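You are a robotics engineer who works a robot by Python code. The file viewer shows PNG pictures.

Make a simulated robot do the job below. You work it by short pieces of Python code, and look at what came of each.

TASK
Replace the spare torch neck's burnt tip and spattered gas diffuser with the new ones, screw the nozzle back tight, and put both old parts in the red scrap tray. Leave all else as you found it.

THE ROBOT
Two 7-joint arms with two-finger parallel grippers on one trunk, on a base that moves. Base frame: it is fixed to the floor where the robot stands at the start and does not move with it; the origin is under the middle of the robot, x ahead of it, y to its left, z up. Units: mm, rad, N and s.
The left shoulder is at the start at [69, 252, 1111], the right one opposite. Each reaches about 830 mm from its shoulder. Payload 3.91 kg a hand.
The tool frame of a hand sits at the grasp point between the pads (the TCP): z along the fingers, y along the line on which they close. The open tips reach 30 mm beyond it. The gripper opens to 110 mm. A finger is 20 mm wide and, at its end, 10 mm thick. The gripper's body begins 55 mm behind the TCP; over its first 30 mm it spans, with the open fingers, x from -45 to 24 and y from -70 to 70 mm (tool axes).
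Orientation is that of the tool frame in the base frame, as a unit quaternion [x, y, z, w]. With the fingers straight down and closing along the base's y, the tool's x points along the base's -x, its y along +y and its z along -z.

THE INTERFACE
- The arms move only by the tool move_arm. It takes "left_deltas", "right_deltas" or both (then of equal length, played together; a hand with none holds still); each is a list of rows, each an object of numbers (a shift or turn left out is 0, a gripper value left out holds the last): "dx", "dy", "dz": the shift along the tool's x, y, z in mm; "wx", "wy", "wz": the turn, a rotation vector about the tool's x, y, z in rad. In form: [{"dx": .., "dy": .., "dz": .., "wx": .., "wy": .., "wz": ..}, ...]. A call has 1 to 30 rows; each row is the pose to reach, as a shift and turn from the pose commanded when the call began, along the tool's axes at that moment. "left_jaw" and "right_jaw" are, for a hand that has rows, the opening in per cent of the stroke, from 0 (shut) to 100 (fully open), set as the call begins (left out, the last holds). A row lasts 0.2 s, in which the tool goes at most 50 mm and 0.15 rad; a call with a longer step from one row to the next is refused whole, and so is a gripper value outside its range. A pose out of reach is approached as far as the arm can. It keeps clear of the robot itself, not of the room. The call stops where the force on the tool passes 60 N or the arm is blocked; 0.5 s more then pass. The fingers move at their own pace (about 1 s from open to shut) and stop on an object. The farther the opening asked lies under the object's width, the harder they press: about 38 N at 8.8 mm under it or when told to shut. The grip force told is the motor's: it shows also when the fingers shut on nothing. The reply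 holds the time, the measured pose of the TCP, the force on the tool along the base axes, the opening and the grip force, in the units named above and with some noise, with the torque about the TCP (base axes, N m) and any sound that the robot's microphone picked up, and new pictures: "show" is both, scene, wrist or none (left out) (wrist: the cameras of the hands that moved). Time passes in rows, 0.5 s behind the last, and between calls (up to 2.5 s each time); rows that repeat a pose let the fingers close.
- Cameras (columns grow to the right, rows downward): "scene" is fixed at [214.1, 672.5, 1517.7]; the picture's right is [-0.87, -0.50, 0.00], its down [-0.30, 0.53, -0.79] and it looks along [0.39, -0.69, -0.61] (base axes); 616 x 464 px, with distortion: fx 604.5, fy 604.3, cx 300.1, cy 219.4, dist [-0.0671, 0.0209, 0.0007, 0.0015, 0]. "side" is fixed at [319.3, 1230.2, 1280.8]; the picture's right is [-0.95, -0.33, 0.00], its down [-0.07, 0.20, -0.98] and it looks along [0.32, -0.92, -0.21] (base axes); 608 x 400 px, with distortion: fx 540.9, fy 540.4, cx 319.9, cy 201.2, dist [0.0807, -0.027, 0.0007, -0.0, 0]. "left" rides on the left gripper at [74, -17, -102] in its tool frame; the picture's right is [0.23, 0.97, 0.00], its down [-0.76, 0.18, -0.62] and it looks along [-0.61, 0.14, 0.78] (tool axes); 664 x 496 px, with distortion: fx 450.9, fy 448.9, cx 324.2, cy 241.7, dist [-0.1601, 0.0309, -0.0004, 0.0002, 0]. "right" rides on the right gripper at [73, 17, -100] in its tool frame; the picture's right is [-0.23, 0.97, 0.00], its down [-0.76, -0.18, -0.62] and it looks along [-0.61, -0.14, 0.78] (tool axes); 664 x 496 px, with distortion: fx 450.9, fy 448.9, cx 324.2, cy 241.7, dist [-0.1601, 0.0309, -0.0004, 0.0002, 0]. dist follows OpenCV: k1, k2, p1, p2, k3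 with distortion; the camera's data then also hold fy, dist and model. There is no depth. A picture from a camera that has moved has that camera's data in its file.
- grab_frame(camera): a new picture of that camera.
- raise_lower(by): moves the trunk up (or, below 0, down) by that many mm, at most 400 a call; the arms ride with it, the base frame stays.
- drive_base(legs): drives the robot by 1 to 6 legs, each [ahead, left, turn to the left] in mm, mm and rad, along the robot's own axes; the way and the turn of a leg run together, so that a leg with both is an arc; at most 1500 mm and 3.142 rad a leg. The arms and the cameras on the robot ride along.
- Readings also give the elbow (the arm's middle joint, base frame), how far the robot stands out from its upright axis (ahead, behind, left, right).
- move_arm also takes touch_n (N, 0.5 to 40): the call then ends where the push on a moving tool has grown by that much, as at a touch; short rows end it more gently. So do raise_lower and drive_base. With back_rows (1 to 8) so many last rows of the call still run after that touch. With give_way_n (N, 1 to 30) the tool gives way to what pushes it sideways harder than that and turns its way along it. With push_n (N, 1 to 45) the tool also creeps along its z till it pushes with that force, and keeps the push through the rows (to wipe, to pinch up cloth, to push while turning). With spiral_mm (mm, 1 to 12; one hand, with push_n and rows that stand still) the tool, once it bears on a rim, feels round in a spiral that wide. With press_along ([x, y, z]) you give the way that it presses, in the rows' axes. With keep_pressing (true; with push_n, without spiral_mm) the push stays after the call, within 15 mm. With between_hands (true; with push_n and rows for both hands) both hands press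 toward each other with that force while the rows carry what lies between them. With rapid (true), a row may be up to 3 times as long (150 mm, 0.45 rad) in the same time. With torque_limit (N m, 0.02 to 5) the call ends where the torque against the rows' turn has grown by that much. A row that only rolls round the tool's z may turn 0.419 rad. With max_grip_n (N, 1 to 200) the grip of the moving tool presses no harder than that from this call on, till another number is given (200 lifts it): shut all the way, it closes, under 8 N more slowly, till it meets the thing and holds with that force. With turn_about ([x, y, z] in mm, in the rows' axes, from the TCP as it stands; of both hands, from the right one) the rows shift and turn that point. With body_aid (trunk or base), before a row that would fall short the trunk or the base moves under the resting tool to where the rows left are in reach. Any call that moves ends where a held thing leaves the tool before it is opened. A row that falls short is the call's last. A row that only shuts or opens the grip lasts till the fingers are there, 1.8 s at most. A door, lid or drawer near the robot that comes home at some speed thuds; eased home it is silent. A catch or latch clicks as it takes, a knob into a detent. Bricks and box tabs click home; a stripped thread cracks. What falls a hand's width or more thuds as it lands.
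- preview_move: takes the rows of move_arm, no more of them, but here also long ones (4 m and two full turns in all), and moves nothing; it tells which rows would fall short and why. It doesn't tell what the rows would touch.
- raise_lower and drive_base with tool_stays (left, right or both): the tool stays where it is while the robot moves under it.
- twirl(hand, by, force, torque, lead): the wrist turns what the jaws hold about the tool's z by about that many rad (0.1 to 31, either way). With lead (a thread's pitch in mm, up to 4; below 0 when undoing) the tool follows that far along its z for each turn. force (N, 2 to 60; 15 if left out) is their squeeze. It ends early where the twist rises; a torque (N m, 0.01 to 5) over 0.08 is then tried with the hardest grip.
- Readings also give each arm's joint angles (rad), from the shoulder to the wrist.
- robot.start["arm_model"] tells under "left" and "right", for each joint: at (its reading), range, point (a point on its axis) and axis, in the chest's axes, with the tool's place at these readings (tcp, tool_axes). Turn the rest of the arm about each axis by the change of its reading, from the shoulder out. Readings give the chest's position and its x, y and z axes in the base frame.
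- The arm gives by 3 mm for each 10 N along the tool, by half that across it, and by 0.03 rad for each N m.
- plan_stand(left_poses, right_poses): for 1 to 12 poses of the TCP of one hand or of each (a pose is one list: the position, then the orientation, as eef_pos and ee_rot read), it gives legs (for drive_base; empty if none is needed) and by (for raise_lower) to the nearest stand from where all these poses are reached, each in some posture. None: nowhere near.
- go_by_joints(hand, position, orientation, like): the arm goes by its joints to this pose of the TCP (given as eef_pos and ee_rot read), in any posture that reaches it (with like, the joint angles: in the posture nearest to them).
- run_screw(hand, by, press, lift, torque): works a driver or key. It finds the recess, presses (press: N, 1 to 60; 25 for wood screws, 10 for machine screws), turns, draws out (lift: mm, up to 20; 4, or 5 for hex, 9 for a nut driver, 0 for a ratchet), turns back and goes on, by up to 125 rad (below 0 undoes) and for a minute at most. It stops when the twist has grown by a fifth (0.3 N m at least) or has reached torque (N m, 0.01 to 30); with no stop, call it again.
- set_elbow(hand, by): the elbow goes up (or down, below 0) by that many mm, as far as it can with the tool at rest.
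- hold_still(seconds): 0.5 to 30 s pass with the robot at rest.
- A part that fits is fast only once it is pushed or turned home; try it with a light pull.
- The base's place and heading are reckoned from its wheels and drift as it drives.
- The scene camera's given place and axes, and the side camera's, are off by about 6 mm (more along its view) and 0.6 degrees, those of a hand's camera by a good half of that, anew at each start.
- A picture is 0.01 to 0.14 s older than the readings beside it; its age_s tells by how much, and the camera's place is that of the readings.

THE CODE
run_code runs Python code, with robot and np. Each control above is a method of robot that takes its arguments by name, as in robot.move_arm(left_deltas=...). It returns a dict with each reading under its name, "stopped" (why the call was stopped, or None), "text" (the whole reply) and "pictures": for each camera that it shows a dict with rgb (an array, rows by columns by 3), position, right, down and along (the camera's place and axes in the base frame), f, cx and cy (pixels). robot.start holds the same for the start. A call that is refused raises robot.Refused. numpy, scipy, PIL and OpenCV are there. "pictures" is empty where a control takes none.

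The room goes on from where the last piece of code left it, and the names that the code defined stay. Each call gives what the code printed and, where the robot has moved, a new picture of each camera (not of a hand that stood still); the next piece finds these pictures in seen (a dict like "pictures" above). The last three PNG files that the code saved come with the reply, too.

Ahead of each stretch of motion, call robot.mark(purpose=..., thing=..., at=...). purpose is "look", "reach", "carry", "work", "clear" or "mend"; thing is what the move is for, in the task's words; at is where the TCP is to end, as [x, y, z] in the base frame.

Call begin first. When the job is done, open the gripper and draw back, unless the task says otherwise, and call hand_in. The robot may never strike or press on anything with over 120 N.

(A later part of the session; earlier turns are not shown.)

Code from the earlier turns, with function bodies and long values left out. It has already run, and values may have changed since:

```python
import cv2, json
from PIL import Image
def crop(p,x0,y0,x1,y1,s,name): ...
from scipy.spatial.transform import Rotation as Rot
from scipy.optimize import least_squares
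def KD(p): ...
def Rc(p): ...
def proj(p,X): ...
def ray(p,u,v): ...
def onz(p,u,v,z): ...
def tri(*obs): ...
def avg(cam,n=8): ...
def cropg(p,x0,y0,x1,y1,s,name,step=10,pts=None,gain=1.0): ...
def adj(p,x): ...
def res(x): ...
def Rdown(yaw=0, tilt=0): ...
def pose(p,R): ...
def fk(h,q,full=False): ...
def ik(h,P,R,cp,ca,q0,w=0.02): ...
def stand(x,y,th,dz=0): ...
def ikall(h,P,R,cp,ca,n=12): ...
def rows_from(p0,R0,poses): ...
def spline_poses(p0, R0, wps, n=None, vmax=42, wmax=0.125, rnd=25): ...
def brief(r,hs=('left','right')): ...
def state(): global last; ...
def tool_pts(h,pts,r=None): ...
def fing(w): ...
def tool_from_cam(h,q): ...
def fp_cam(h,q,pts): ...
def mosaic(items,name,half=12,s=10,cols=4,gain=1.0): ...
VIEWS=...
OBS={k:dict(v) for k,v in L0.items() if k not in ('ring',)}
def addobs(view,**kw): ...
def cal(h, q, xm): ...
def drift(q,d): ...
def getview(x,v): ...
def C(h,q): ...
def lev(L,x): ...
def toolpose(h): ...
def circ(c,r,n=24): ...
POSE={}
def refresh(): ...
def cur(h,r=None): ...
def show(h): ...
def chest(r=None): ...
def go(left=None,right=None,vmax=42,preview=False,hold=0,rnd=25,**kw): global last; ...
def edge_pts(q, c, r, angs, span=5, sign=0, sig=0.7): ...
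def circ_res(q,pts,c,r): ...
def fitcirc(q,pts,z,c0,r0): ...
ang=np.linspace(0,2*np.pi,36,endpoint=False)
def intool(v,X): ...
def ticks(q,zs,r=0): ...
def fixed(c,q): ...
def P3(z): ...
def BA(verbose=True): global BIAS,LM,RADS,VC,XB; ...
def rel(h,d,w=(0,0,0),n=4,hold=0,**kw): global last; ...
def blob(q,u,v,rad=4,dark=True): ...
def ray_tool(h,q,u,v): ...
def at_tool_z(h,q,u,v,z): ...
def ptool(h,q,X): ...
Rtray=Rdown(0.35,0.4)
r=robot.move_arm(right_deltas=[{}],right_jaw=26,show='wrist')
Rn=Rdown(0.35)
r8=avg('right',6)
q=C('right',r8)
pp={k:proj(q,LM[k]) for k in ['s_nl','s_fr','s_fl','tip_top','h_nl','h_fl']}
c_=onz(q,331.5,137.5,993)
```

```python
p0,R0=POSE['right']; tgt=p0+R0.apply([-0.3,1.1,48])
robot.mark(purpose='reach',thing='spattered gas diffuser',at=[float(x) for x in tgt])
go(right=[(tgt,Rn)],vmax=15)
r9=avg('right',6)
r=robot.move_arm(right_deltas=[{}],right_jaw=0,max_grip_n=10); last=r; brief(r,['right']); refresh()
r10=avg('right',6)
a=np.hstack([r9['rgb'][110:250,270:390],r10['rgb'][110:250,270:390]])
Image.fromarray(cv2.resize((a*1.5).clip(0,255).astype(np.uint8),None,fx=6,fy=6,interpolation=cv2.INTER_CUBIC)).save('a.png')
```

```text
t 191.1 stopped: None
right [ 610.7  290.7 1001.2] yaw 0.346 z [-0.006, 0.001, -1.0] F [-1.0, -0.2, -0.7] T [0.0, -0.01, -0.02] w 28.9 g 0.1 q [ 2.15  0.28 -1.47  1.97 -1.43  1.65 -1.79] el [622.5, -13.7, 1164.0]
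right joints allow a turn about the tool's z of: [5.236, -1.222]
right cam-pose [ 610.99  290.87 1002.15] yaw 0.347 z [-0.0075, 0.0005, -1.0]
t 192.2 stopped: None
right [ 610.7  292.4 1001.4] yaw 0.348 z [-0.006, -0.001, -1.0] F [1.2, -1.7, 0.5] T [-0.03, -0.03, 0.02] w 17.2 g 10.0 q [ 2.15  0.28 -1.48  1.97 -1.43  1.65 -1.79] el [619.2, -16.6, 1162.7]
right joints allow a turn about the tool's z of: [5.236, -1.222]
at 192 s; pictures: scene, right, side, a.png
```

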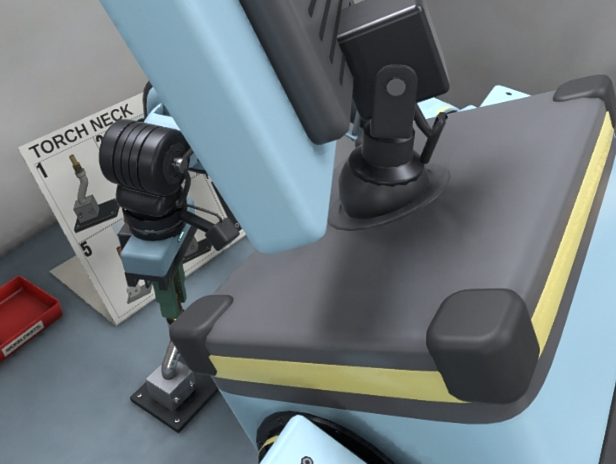

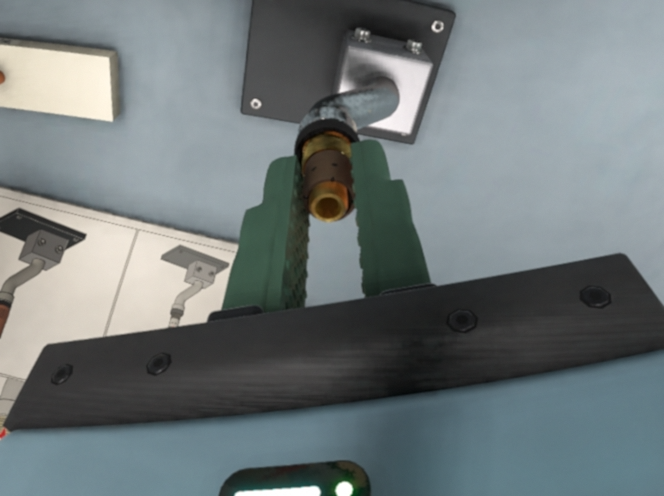

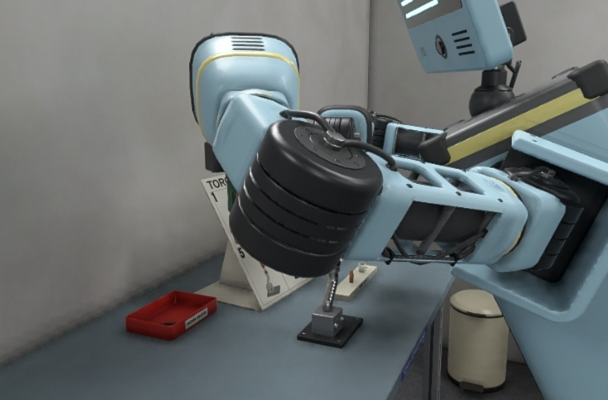

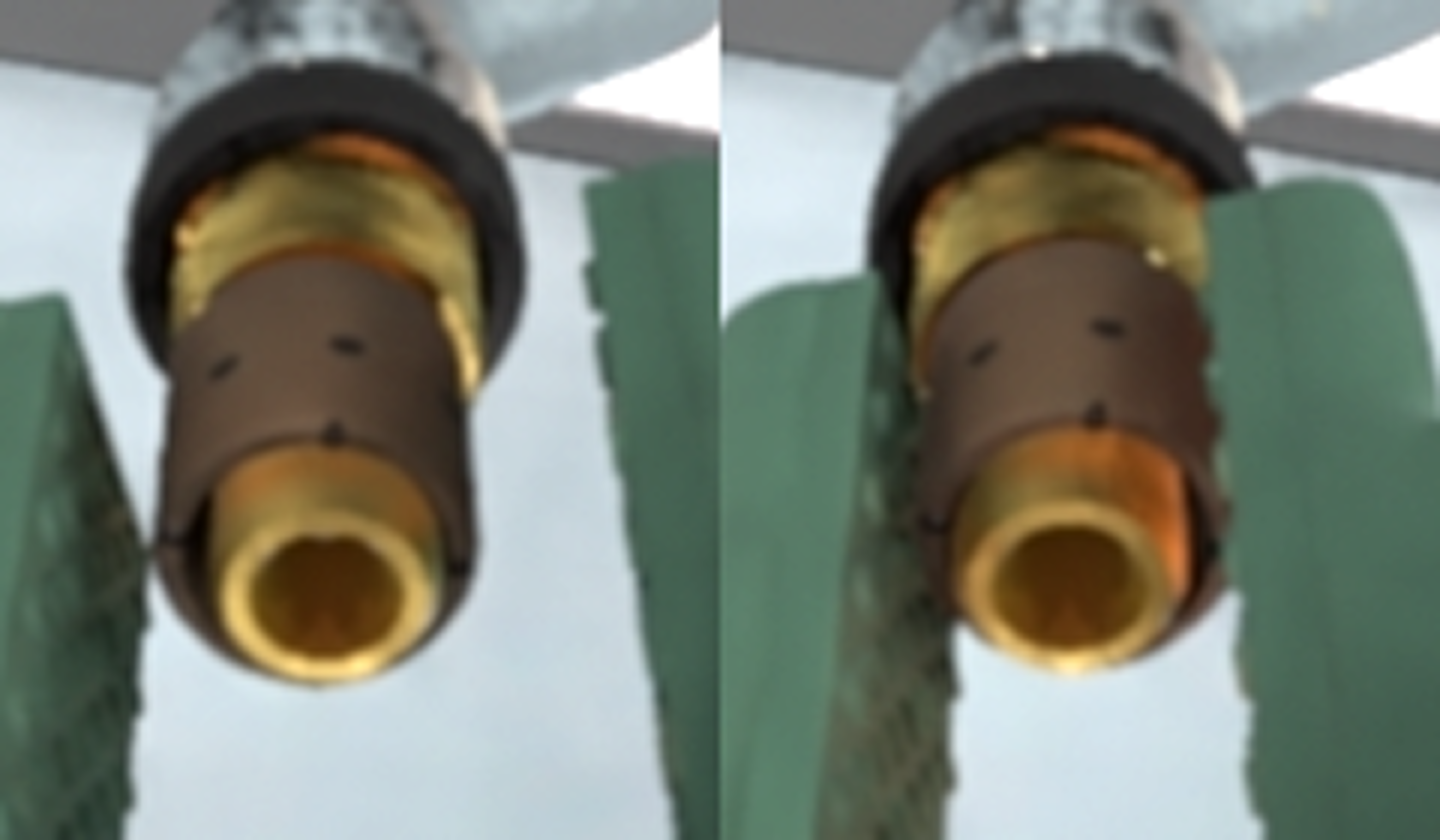

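```python
robot.mark(purpose='carry',thing='spattered gas diffuser',at=[902,365,866])
rel('right',[0,-0.3,-34],n=6,touch_n=8)
sd9=avg('side',6); cropg(sd9,135,295,215,340,10,'a.png',gain=1.6)
print(onz(VC['side'],170,323,829))
```

```text
t 194.1 stopped: None
right [ 613.2  291.8 1035.9] yaw 0.348 z [-0.006, 0.001, -1.0] F [-0.4, 0.6, 0.2] T [0.01, 0.02, 0.01] w 17.2 g 10.1 q [ 2.2   0.27 -1.42  1.94 -1.36  1.7  -1.8 ] el [618.0, -13.4, 1181.0]
right joints allow a turn about the tool's z of: [5.236, -1.222]
right cam-pose [ 614.58  290.54 1035.47] yaw 0.343 z [-0.0058, -0.0003, -1.0]
[909.92 382.64 829.  ]
at 194 s; pictures: scene, right, side, a.png
```

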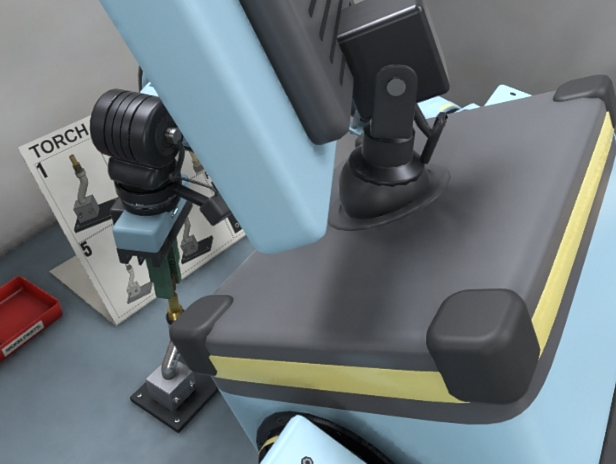

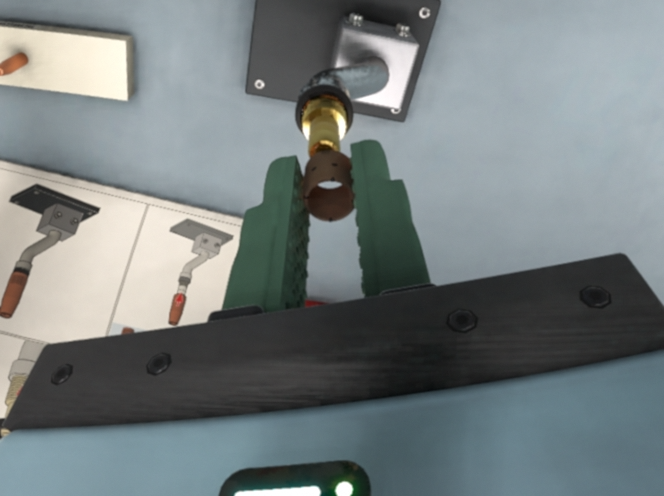

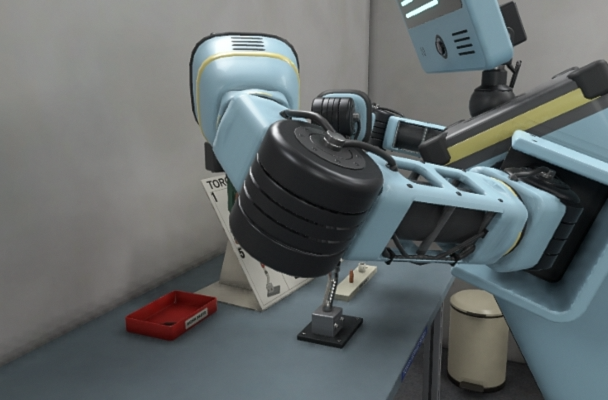

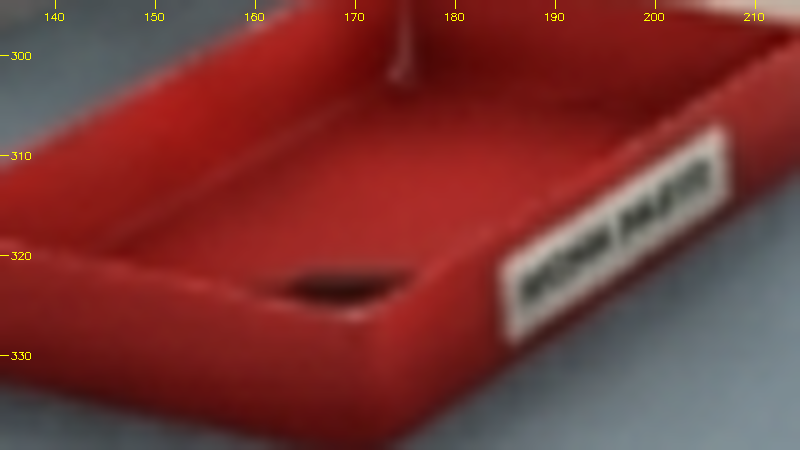

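```python
r11=avg('right',6)
p0,R0=POSE['right']
robot.mark(purpose='carry',thing='spattered gas diffuser',at=[903,356,867])
wps=[([630,296,1055],R0),([780,345,1010],Rdown(0.35,0.25)),([892,355,910],Rtray),([903,356,867],Rtray)]
go(right=wps,vmax=36,rnd=25)
```

```text
t 197.4 stopped: None
right [901.9 360.8 866.7] yaw 0.355 z [0.368, 0.138, -0.92] F [-0.7, -1.2, 0.4] T [-0.03, 0.01, 0.0] w 17.2 g 9.7 q [ 1.93 -0.11 -1.63  0.8  -1.86  1.11 -2.52] el [621.2, 109.9, 1083.0]
right joints allow a turn about the tool's z of: [5.76, -0.349]
right cam-pose [902.95 359.27 867.83] yaw 0.353 z [0.3665, 0.1373, -0.9202]
at 197 s; pictures: scene, right, side
```

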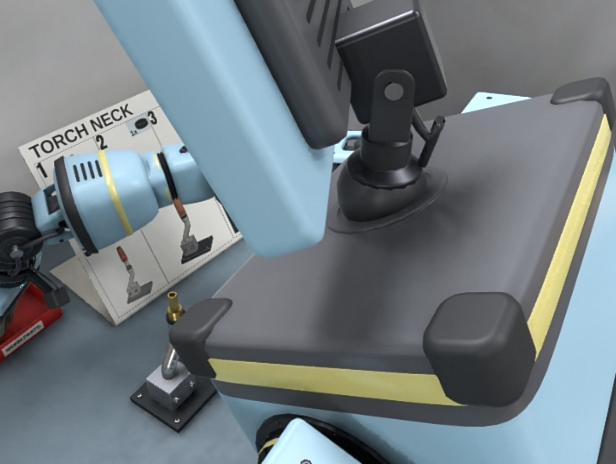

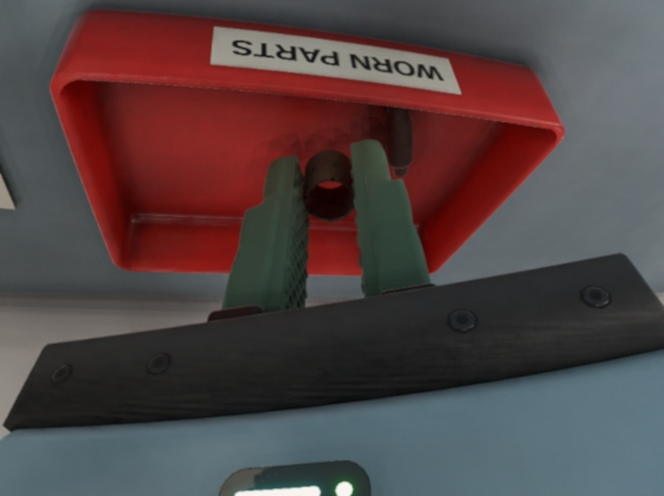

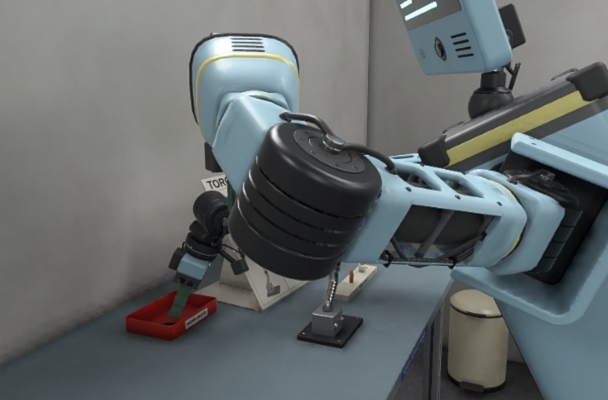

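```python
robot.mark(purpose='clear',thing='spattered gas diffuser',at=[903,358,867])
r=robot.move_arm(right_deltas=[{}],right_jaw=26,show='wrist'); last=r; brief(r,['right'])
Image.fromarray(r['pictures']['right']['rgb']).save('a.png')
D=LM['dif_top']
wps=[([888,355,920],Rtray),([750,325,1035],Rdown(0.35,0.15)),([665,150,1030],Rn),([D[0],D[1],950],Rn),([D[0],D[1],900],Rn)]
go(right=wps,preview=True)
robot.mark(purpose='reach',thing='new gas diffuser',at=[float(D[0]),float(D[1]),868])
go(right=wps,vmax=42,rnd=45)
```

```text
t 198.0 stopped: None
right [901.8 361.  866.7] yaw 0.354 z [0.367, 0.14, -0.92] F [0.1, -0.2, 0.3] T [0.02, -0.04, 0.03] w 28.1 g 0.0 q [ 1.93 -0.11 -1.63  0.8  -1.86  1.11 -2.52] el [621.2, 109.9, 1083.0]
right joints allow a turn about the tool's z of: [5.76, -0.349]
21 every row is in reach
t 202.5 stopped: None
right [630.5  -8.5 901.4] yaw 0.356 z [0.0, -0.002, -1.0] F [-0.2, -0.4, -0.2] T [-0.01, 0.02, -0.01] w 28.1 g 0.2 q [ 1.92  1.2  -1.56  2.21 -1.67  1.52 -2.49] el [439.7, -251.5, 1111.2]
right joints allow a turn about the tool's z of: [5.411, -0.524]
right cam-pose [630.82  -7.98 901.27] yaw 0.354 z [0.0016, -0.005, -1.0]
at 203 s; pictures: scene, right, side, a.png
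```

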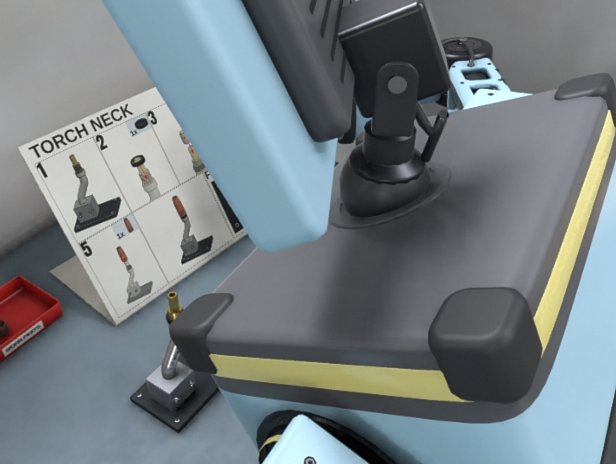

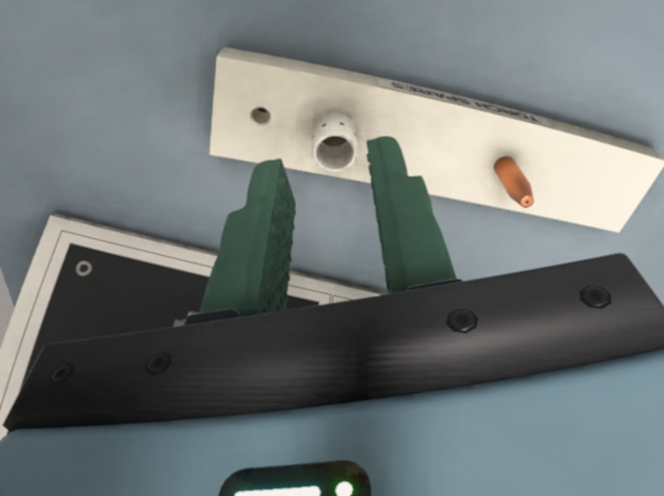

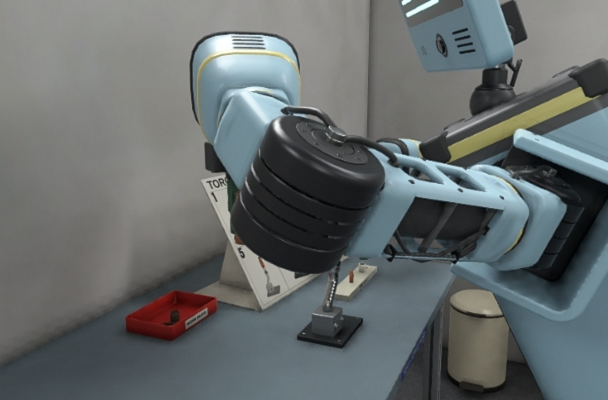

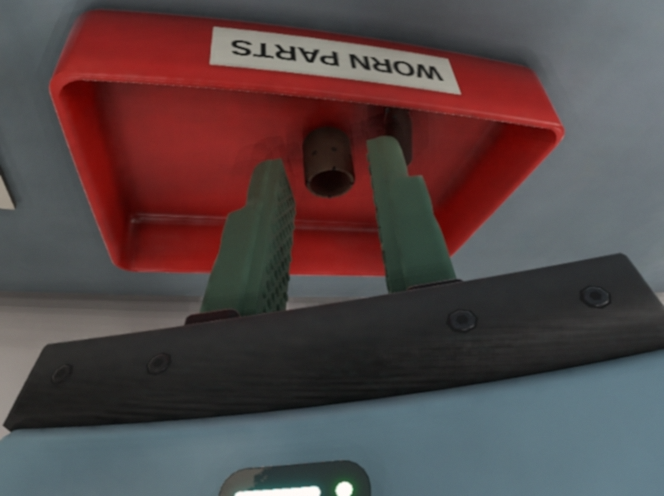

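```python
r12=avg('right',6); q=C('right',r12)
pp={k:proj(q,LM[k]) for k in ['hole','tip_top','h_nl','h_fl','h_nr','h_fr']}
mosaic([(r12,*uv) for uv in pp.values()],'b.png',cols=3); print(pp)
c_=onz(q,335,152.5,853.7)
e=edge_pts(q,c_,7,ang,3,1); c,rr,sd=fitcirc(q,e,853.7,c_,7); print(c,rr,sd,proj(q,c))
cropg(q,300,100,375,180,10,'a.png',pts=np.r_[e,proj(q,circ(c-[0,0,20],8.7,16))])
cropg(q,485,145,545,220,10,'c.png')
```

```text
{'hole': array([259.4 , 113.53]), 'tip_top': array([525.94, 199.44]), 'h_nl': array([667.83, 158.95]), 'h_fl': array([619.2 , 231.26]), 'h_nr': array([214.49,  53.32]), 'h_fr': array([207.23, 153.08])}
[631.68  -5.73 853.7 ] 7.050398899000846 0.14175773126364385 [334.58 152.4 ]
at 203 s; pictures: b.png, a.png, c.png
```

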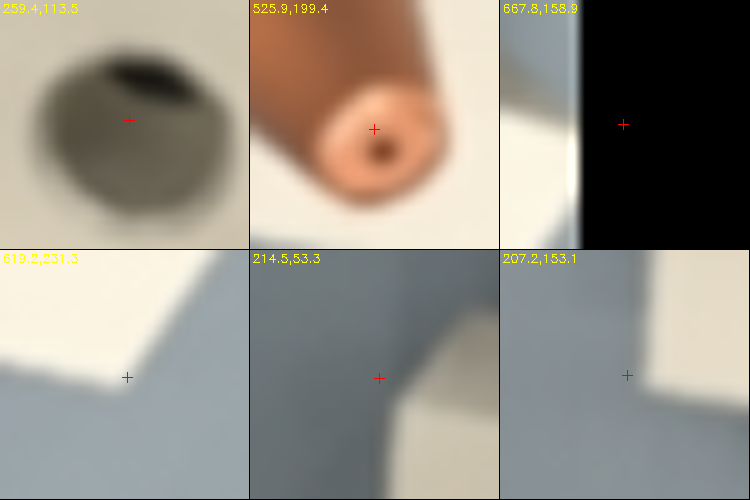

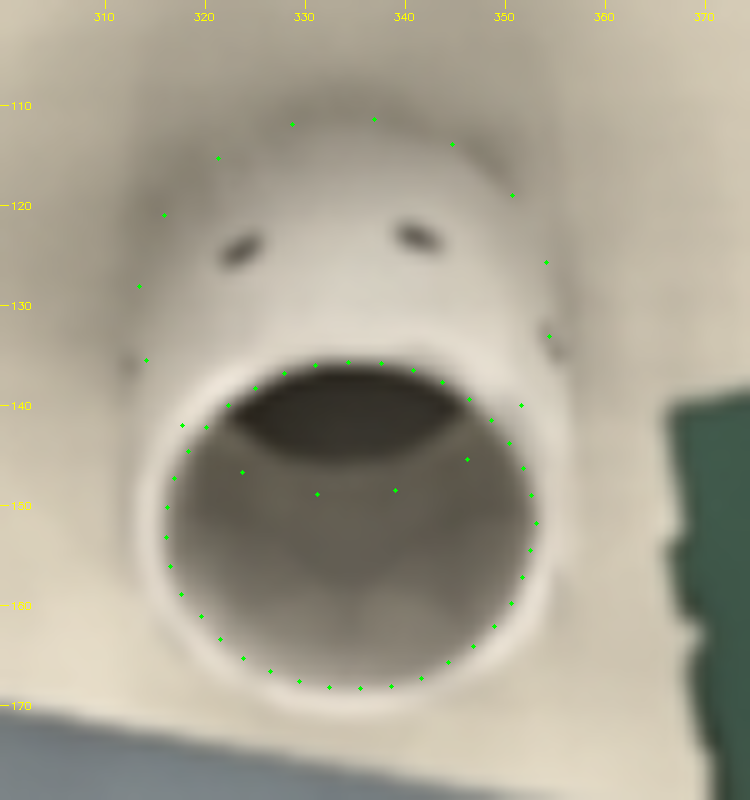

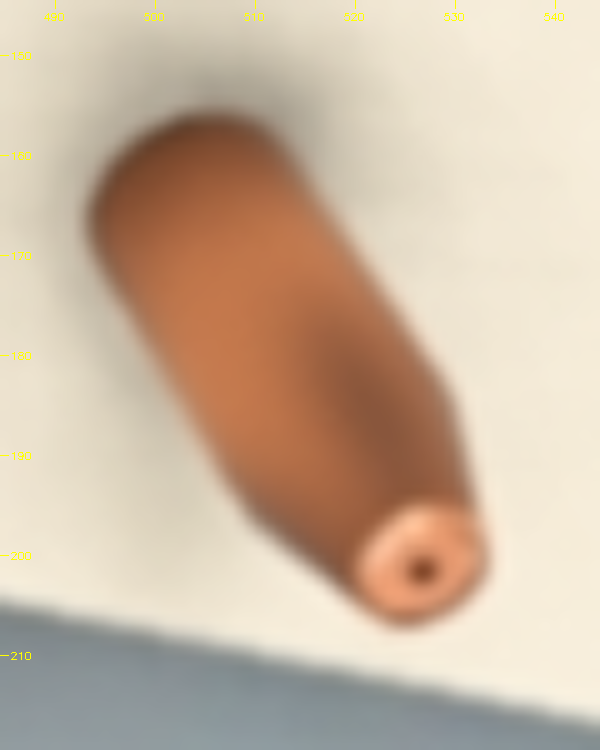

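```python
VIEWS['r12']=('right',r12,1)
addobs('r12',hole=(260,114.9,0.6),tip_top=(526.7,201.3),h_fl=(619.2,232.9),h_nr=(216.3,55.7),h_fr=(208.7,154.4),dif_top=(334.6,152.4))
BA(['post','tip_top','tip_base','dif_top'])
print(intool('r12',LM['dif_top']),intool('r12',LM['dif_top']-[0,0,10]))
```

```text
fing right 33 -1 -1 [-0.19  2.2 ]
fing left 39.6 1 -1 [1.32 0.63]
cost 50.73785029965342
[[-2.78 -0.92 -0.   -0.11  0.25 -0.02]
 [-1.83  2.16 -9.34  0.1  -0.01 -0.16]]
finger [-0.56  1.58  0.1 ] {'r_in': np.float64(7.384267366357821)} left bias [-0.38 -1.18  0.13]
tip_top [636.53  72.2  863.42] +- [0.56 0.41 0.96]
tip_base [636.52  72.14 833.96] +- [0.64 0.5  1.02]
dif_top [631.12  -6.   853.91] +- [0.62 0.47 1.01]
post [612.5  289.29 992.65] +- [0.55 0.36 1.15]
left [-0.21 -0.08 -0.04  0.23  0.58  0.14]
right [ 0.24  0.16 -0.25  0.84  0.57 -1.53]
r1 [-0.21  0.43 -0.3   1.13 -0.1   0.53]
r2 [-0.32 -0.31  0.05 -1.95  0.92 -0.29]
l2 [ 0.54 -0.11  0.48 -0.08 -0.66  0.57]
l3 [-0.45 -0.17 -0.37  0.14 -0.48  0.2 ]
r3 [ 0.31  0.46  0.51 -0.51  0.68  1.39]
r4 [-0.14 -0.55 -0.37  0.47 -0.94  0.27]
r8 [ 0.79  0.57  0.25  0.99 -1.03 -0.87]
r12 [-0.41 -0.25  0.03 -0.6   0.21  0.63]
[-1.47  2.13 47.39] [-1.48  2.18 57.39]
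at 203 s; pictures: none, as the robot has not moved
```

```python
robot.mark(purpose='reach',thing='new gas diffuser',at=[631.1,-6,869])
rel('right',[-1.4,2.0,32.4],n=4)
r13=avg('right',6); q=C('right',r13)
c_=onz(q,329,198,853.9); e=edge_pts(q,c_,7,ang,6,1); c,rr,sd=fitcirc(q,e,853.9,c_,7); print(c,rr,sd,proj(q,c))
uv=proj(q,c)
for z in (14,15,16): print(at_tool_z('right',r13,*uv,z))
cropg(q,270,130,390,240,7,'a.png',pts=e)
```

```text
t 203.6 stopped: None
right [631.5  -5.9 866.5] yaw 0.358 z [0.0, -0.002, -1.0] F [-0.3, -0.2, 0.3] T [0.03, -0.01, 0.0] w 28.1 g 0.1 q [ 1.85  1.18 -1.59  2.19 -1.75  1.46 -2.48] el [445.8, -246.9, 1100.0]
right joints allow a turn about the tool's z of: [5.411, -0.524]
right cam-pose [630.5   -6.33 867.55] yaw 0.354 z [0.0013, -0.0052, -1.0]
[629.76  -6.9  853.9 ] 7.088950729710836 1.230790161686981 [327.8  195.52]
[ 0.67 -0.25 14.  ]
[ 0.04 -0.39 15.  ]
[-0.58 -0.52 16.  ]
at 204 s; pictures: scene, right, side, a.png
```

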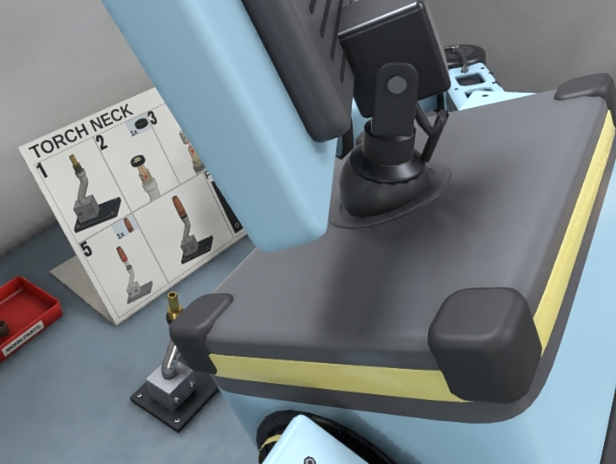

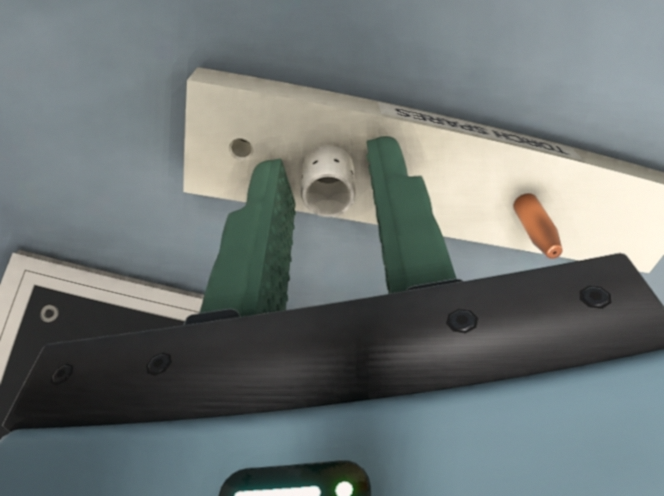

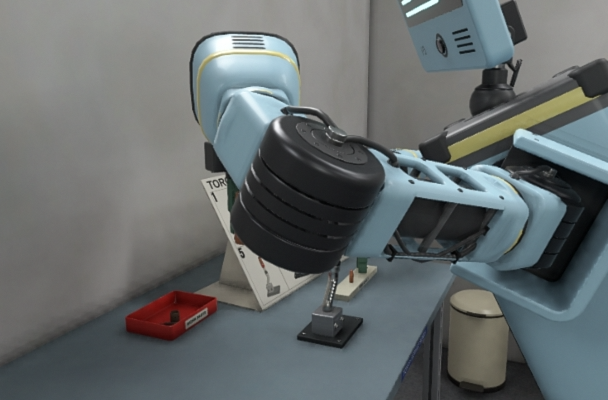

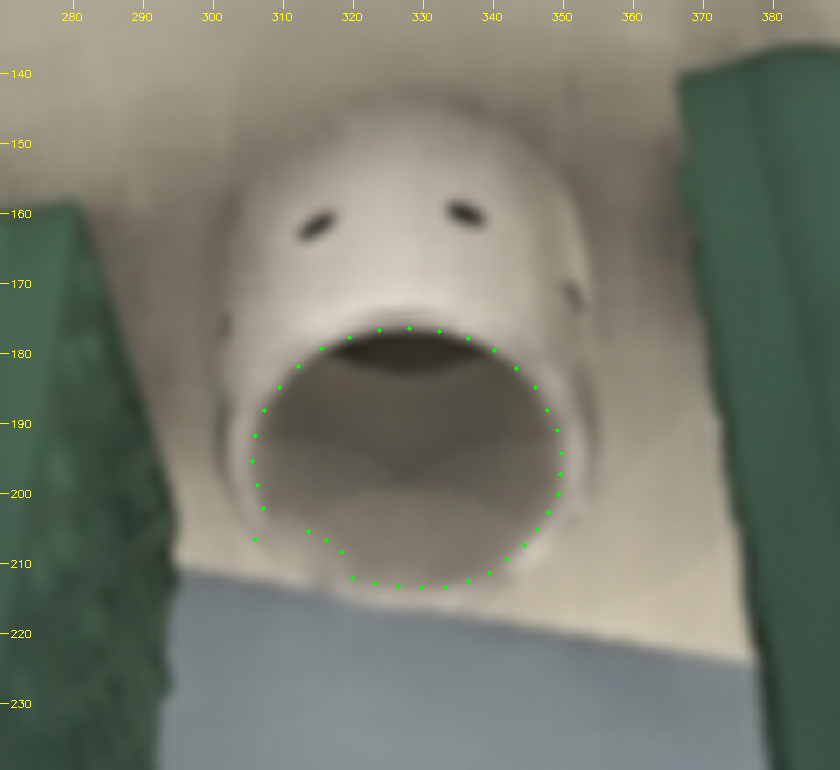

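```python
r=robot.move_arm(right_deltas=[{}],right_jaw=0,max_grip_n=10); last=r; brief(r,['right']); refresh()
r14=avg('right',6)
p0,R0=POSE['right']; PT=LM['post']
if r['right_gripper_width']>14:
    robot.mark(purpose='carry',thing='new gas diffuser',at=[float(PT[0]),float(PT[1]),1003])
    go(right=[(p0+[0,0,60],R0),([622,130,1050],Rn),([PT[0],PT[1]-25,1075],Rn),([PT[0],PT[1],1062],Rn),([PT[0],PT[1],1036],Rn)],vmax=34,rnd=30)
```

```text
t 204.8 stopped: None
right [631.6  -5.9 866.5] yaw 0.358 z [0.0, -0.002, -1.0] F [-0.3, 0.0, -0.1] T [0.01, -0.02, -0.01] w 17.6 g 10.3 q [ 1.85  1.18 -1.59  2.19 -1.75  1.46 -2.48] el [445.8, -246.9, 1100.0]
right joints allow a turn about the tool's z of: [5.411, -0.524]
t 208.7 stopped: None
right [ 614.2  290.4 1036.7] yaw 0.344 z [-0.002, 0.002, -1.0] F [-0.3, 0.9, -0.2] T [-0.03, 0.02, -0.02] w 17.5 g 11.1 q [ 2.23  0.28 -1.45  1.94 -1.34  1.66 -1.81] el [616.5, -16.6, 1190.8]
right joints allow a turn about the tool's z of: [5.236, -1.222]
right cam-pose [ 614.64  290.53 1037.34] yaw 0.344 z [-0.0012, 0.0033, -1.0]
at 209 s; pictures: scene, right, side
```

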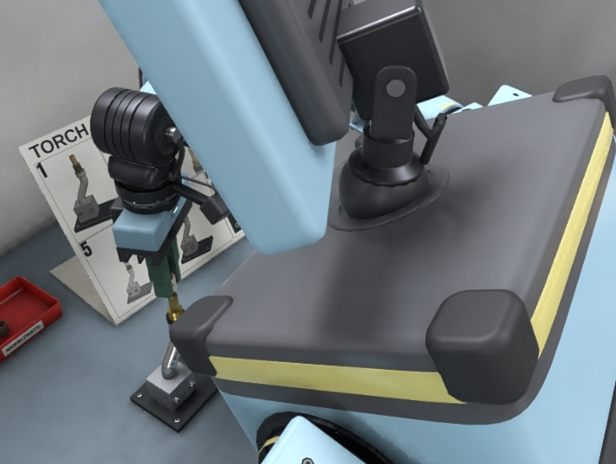

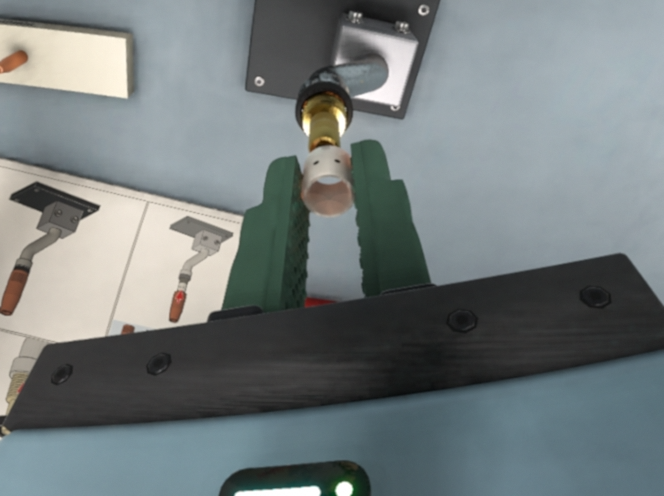

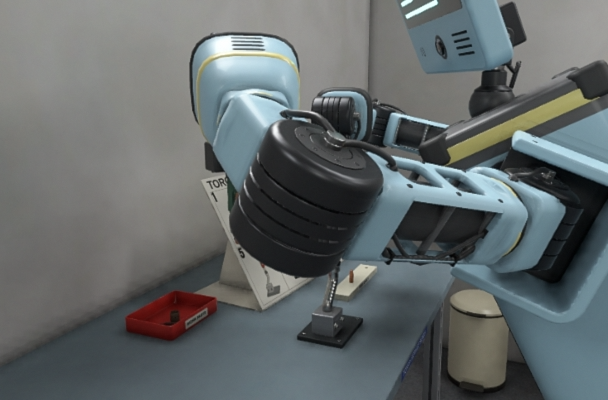

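```python
def corr_view(h,q,e):
    o=C(h,q); tp=tool_from_cam(h,q)[0]; Re=Rot.from_rotvec(e[3:]).as_matrix()
    o['position']=tp+Re@(o['position']-tp)+e[:3]; o['right'],o['down'],o['along']=Rc(o)@Re.T; return o
def localize(h,q,obs,circs=()):
    e0=np.r_[BIAS,0,0,0] if h=='left' else np.zeros(6)
    def f(e):
        o=corr_view(h,q,e); r=list((e-e0)/[.7,.7,.7,.002,.002,.002])
        for k,uv in obs.items(): r+=list((proj(o,LM[k])-uv[:2])/(uv[2] if len(uv)>2 else 0.4))
        for pts,c,rr,sg in circs: r+=list(circ_res(o,pts,c,rr)/sg)
        return np.array(r)
    s_=least_squares(f,e0,x_scale=[1,1,1,.002,.002,.002],loss='soft_l1',f_scale=2); e=s_.x
    tp,R=tool_from_cam(h,q); R2=Rot.from_rotvec(e[3:])*R
    print('corr',e*[1,1,1,1e3,1e3,1e3],'res',s_.fun[6:6+2*len(obs)].round(1))
    return tp+e[:3],R2,corr_view(h,q,e)
def match(q,uv0,qref,uvref,half=7,srch=6):
    # template match of a landmark from a view of like yaw
    g=lambda p:cv2.resize(p.astype(np.float32),None,fx=4,fy=4,interpolation=cv2.INTER_CUBIC)
    T=cv2.getRectSubPix(qref['rgb'],(2*half+1,2*half+1),tuple(map(float,uvref)))
    I=cv2.getRectSubPix(q['rgb'],(2*(half+srch)+1,2*(half+srch)+1),tuple(map(float,uv0)))
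    m=cv2.matchTemplate(g(I),g(T),cv2.TM_CCOEFF_NORMED); _,mx,_,loc=cv2.minMaxLoc(m)
    return np.array(uv0)+np.array(loc)/4-srch,mx
def auto_obs(h,q,ref,keys):
    o={}
    for k in keys:
        uv0=proj(C(h,q),LM[k]); uv,mx=match(q,uv0,VIEWS[ref][1],OBS[k][ref][:2])
        if mx>0.8: o[k]=tuple(uv)
        else: print('no match',k,mx)
    return o
r15=avg('right',8)
ob=auto_obs('right',r15,'r8',['s_nl','s_fr','h_nl','h_fl']); print(ob)
tp,TR_,qv=localize('right',r15,ob)
print('tool',tp,TR_.as_matrix()[:,2].round(4).tolist(),'post in tool',TR_.inv().apply(LM['post']-tp))
AX=LM['post'][:2].copy()
def tcirc(h,q,c,r,n=16): return ptool(h,q,circ(c,r,n))
cropg(r15,285,70,375,225,7,'a.png',pts=np.r_[proj(qv,np.r_[circ(P3(992.6),5.55,16),circ(P3(955.5),12.8,16)]),tcirc('right',r15,[0.7,0,14],7.05)])
a=np.hstack([r14['rgb'][125:225,290:370],r15['rgb'][125:225,290:370],r11['rgb'][125:225,290:370]])
Image.fromarray(cv2.resize(a,None,fx=6,fy=6,interpolation=cv2.INTER_CUBIC)).save('b.png')
```

```text
{'s_nl': (np.float64(423.274844050586), np.float64(9.416974465801047)), 's_fr': (np.float64(258.56781905008023), np.float64(81.18443522585679)), 'h_nl': (np.float64(125.72132706217491), np.float64(37.516042927385655)), 'h_fl': (np.float64(127.06614909875671), np.float64(98.25688050494972))}
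corr [-0.61  0.45  0.15  0.41  1.24  0.76] res [ 0.3 -0.1  0.5 -0.6 -0.9  0.7  0.3 -0.2]
tool [ 614.03  290.98 1037.5 ] [-0.0024, 0.0037, -1.0] post in tool [ 1.97 -1.27 44.84]
at 209 s; pictures: a.png, b.png
```

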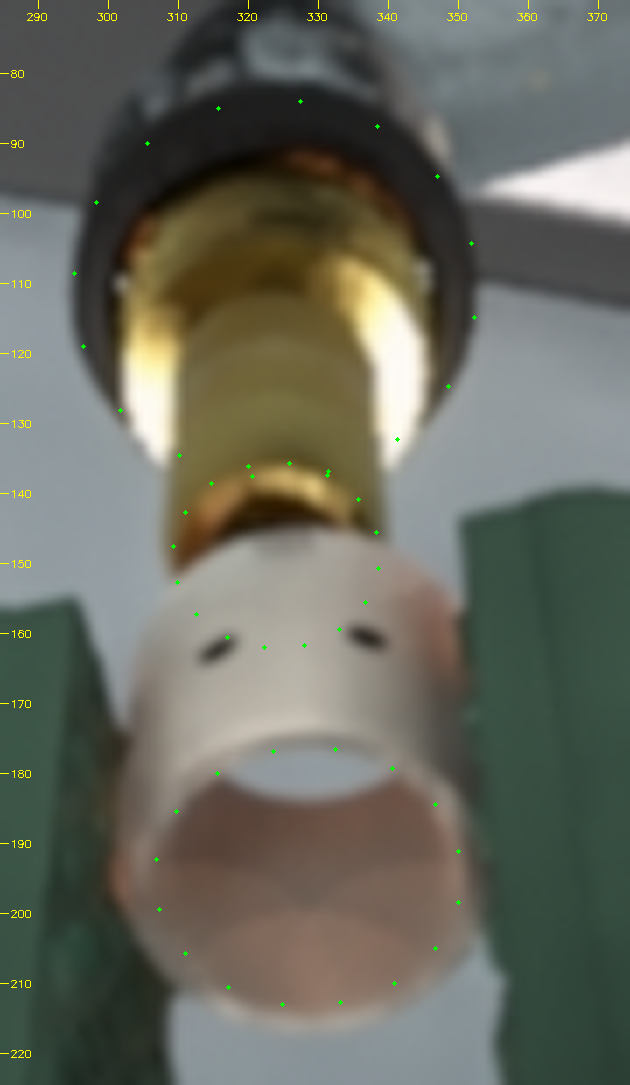

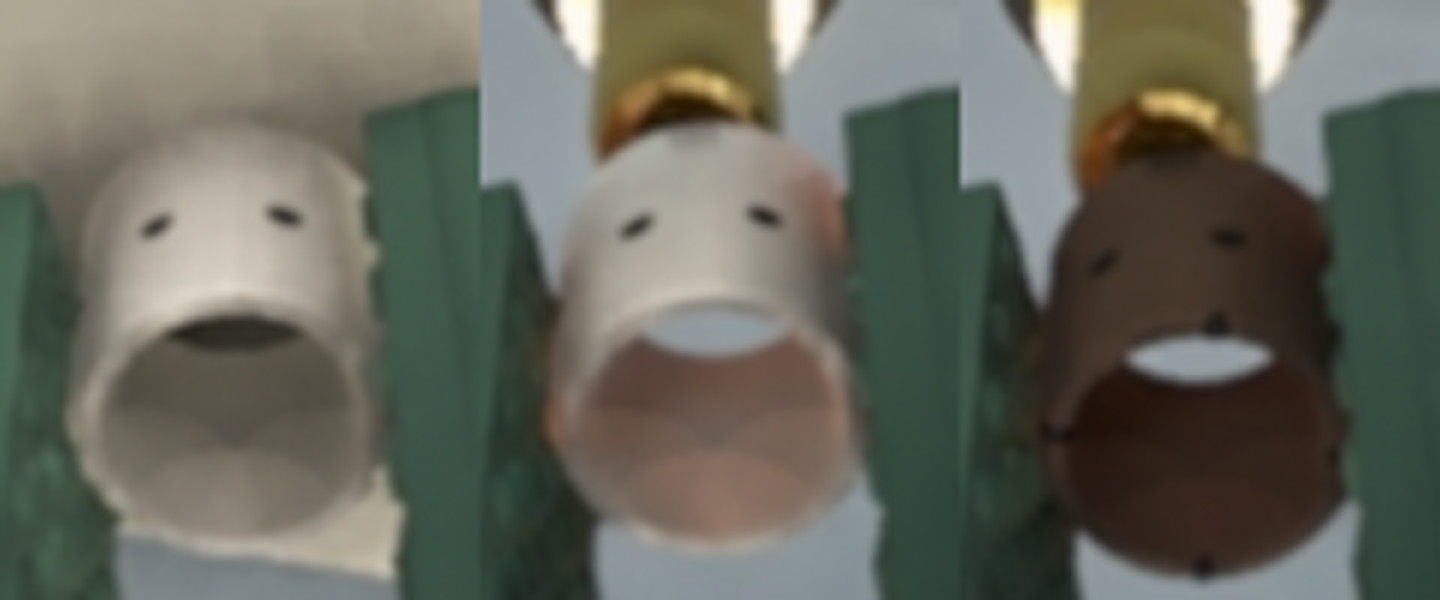

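```python
rel('right',[1.3,-1.1,8.5],n=3)
r16=avg('right',8)
ob=auto_obs('right',r16,'r8',['s_nl','s_fr','h_nl','h_fl'])
tp,TR_,qv=localize('right',r16,ob)
print('tool',tp,TR_.as_matrix()[:,2].round(4).tolist(),'post in tool',TR_.inv().apply(LM['post']-tp))
cropg(r16,285,70,375,225,7,'a.png',pts=np.r_[proj(qv,np.r_[circ(P3(968),6.4,16),circ(P3(955.5),12.8,16)]),tcirc('right',r16,[0.7,-0.2,34],8.7)])
```

```text
t 209.6 stopped: None
right [ 613.   290.1 1029.2] yaw 0.344 z [-0.004, 0.001, -1.0] F [0.3, -0.2, 0.1] T [-0.02, 0.0, -0.01] w 17.5 g 10.2 q [ 2.22  0.28 -1.46  1.95 -1.36  1.66 -1.81] el [619.5, -16.3, 1184.7]
right joints allow a turn about the tool's z of: [5.236, -1.222]
right cam-pose [ 613.2   288.96 1029.4 ] yaw 0.345 z [-0.0015, 0.0013, -1.0]
corr [-0.37  0.37  0.26  0.6   0.9  -0.5 ] res [ 0.5  0.2  0.2 -0.3 -0.6  0.8  0.1 -0.8]
tool [ 612.83  289.33 1029.66] [-0.0024, 0.0019, -1.0] post in tool [ 0.27 -0.02 37.02]
at 210 s; pictures: scene, right, side, a.png
```

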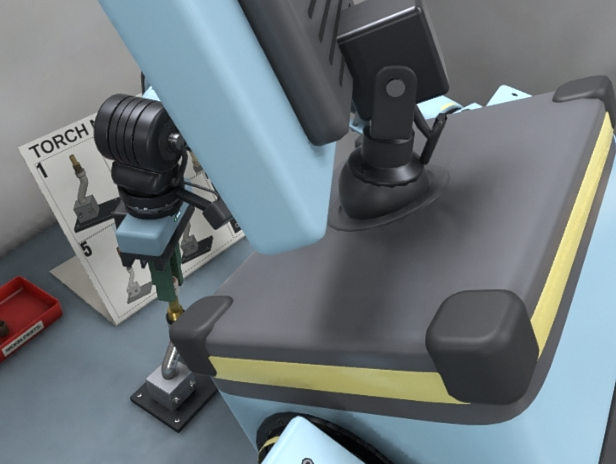

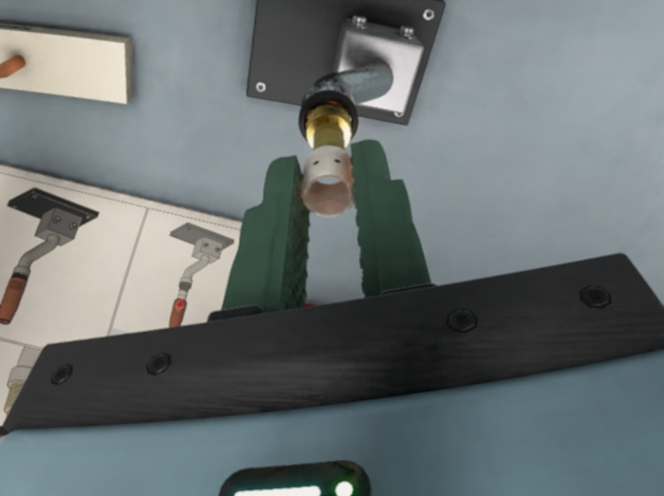

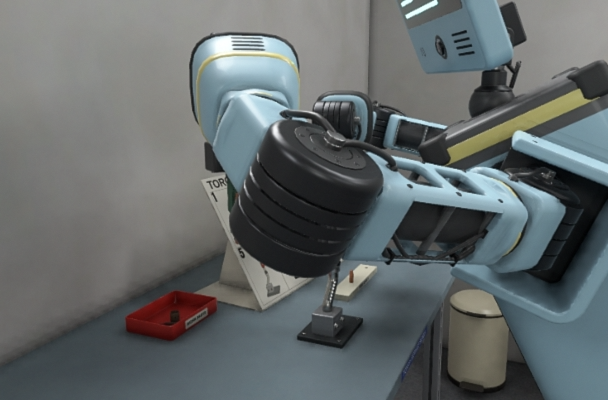

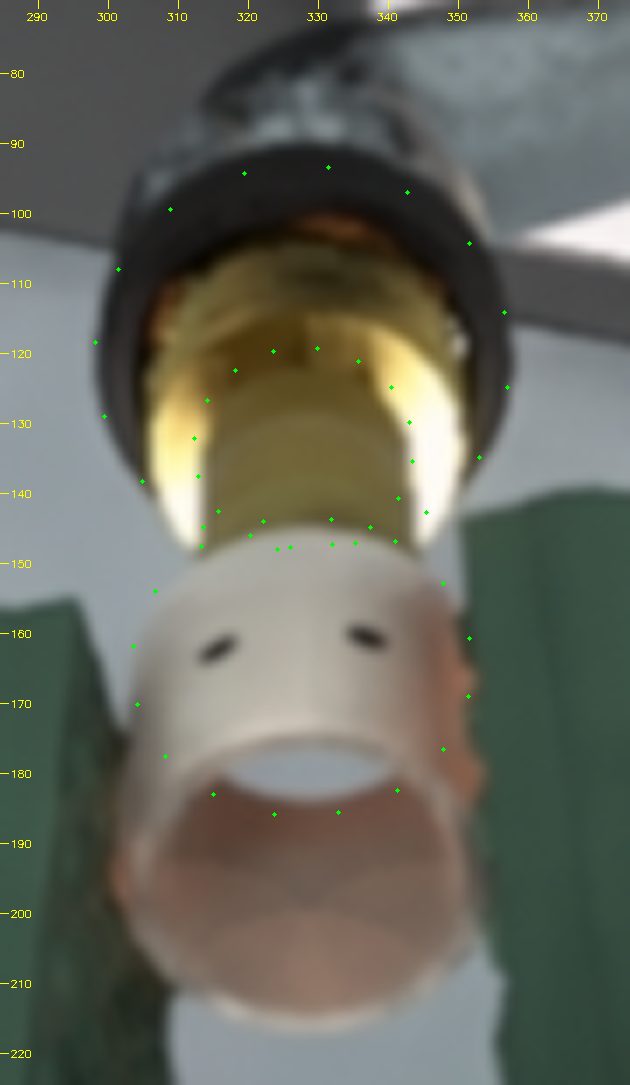

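```python
rel('right',[-0.2,0.1,30],n=10,touch_n=4)
r17=avg('right',8)
a=np.hstack([r10['rgb'][110:240,280:380],r17['rgb'][110:240,280:380]])
Image.fromarray(cv2.resize(a,None,fx=7,fy=7,interpolation=cv2.INTER_CUBIC)).save('a.png')
```

```text
t 212.0 stopped: stopped in row 9 (right hand): the force on the tool changed by as much as was asked; the commanded pose now lies on the row's line, as far along as the tool got
right [ 612.1  290.4 1004.7] yaw 0.344 z [-0.004, 0.001, -1.0] F [0.6, 0.2, -1.0] T [0.04, -0.01, 0.01] w 17.5 g 10.1 q [ 2.19  0.29 -1.5   1.97 -1.4   1.61 -1.8 ] el [619.8, -20.7, 1174.5]
right joints allow a turn about the tool's z of: [5.236, -1.222]
stopped in row 9 (right hand): the force on the tool changed by as much as was asked; the commanded pose now lies on the row's line, as far along as the tool got
right cam-pose [ 613.82  289.38 1005.76] yaw 0.346 z [-0.0022, 0.0029, -1.0]
at 212 s; pictures: scene, right, side, a.png
```

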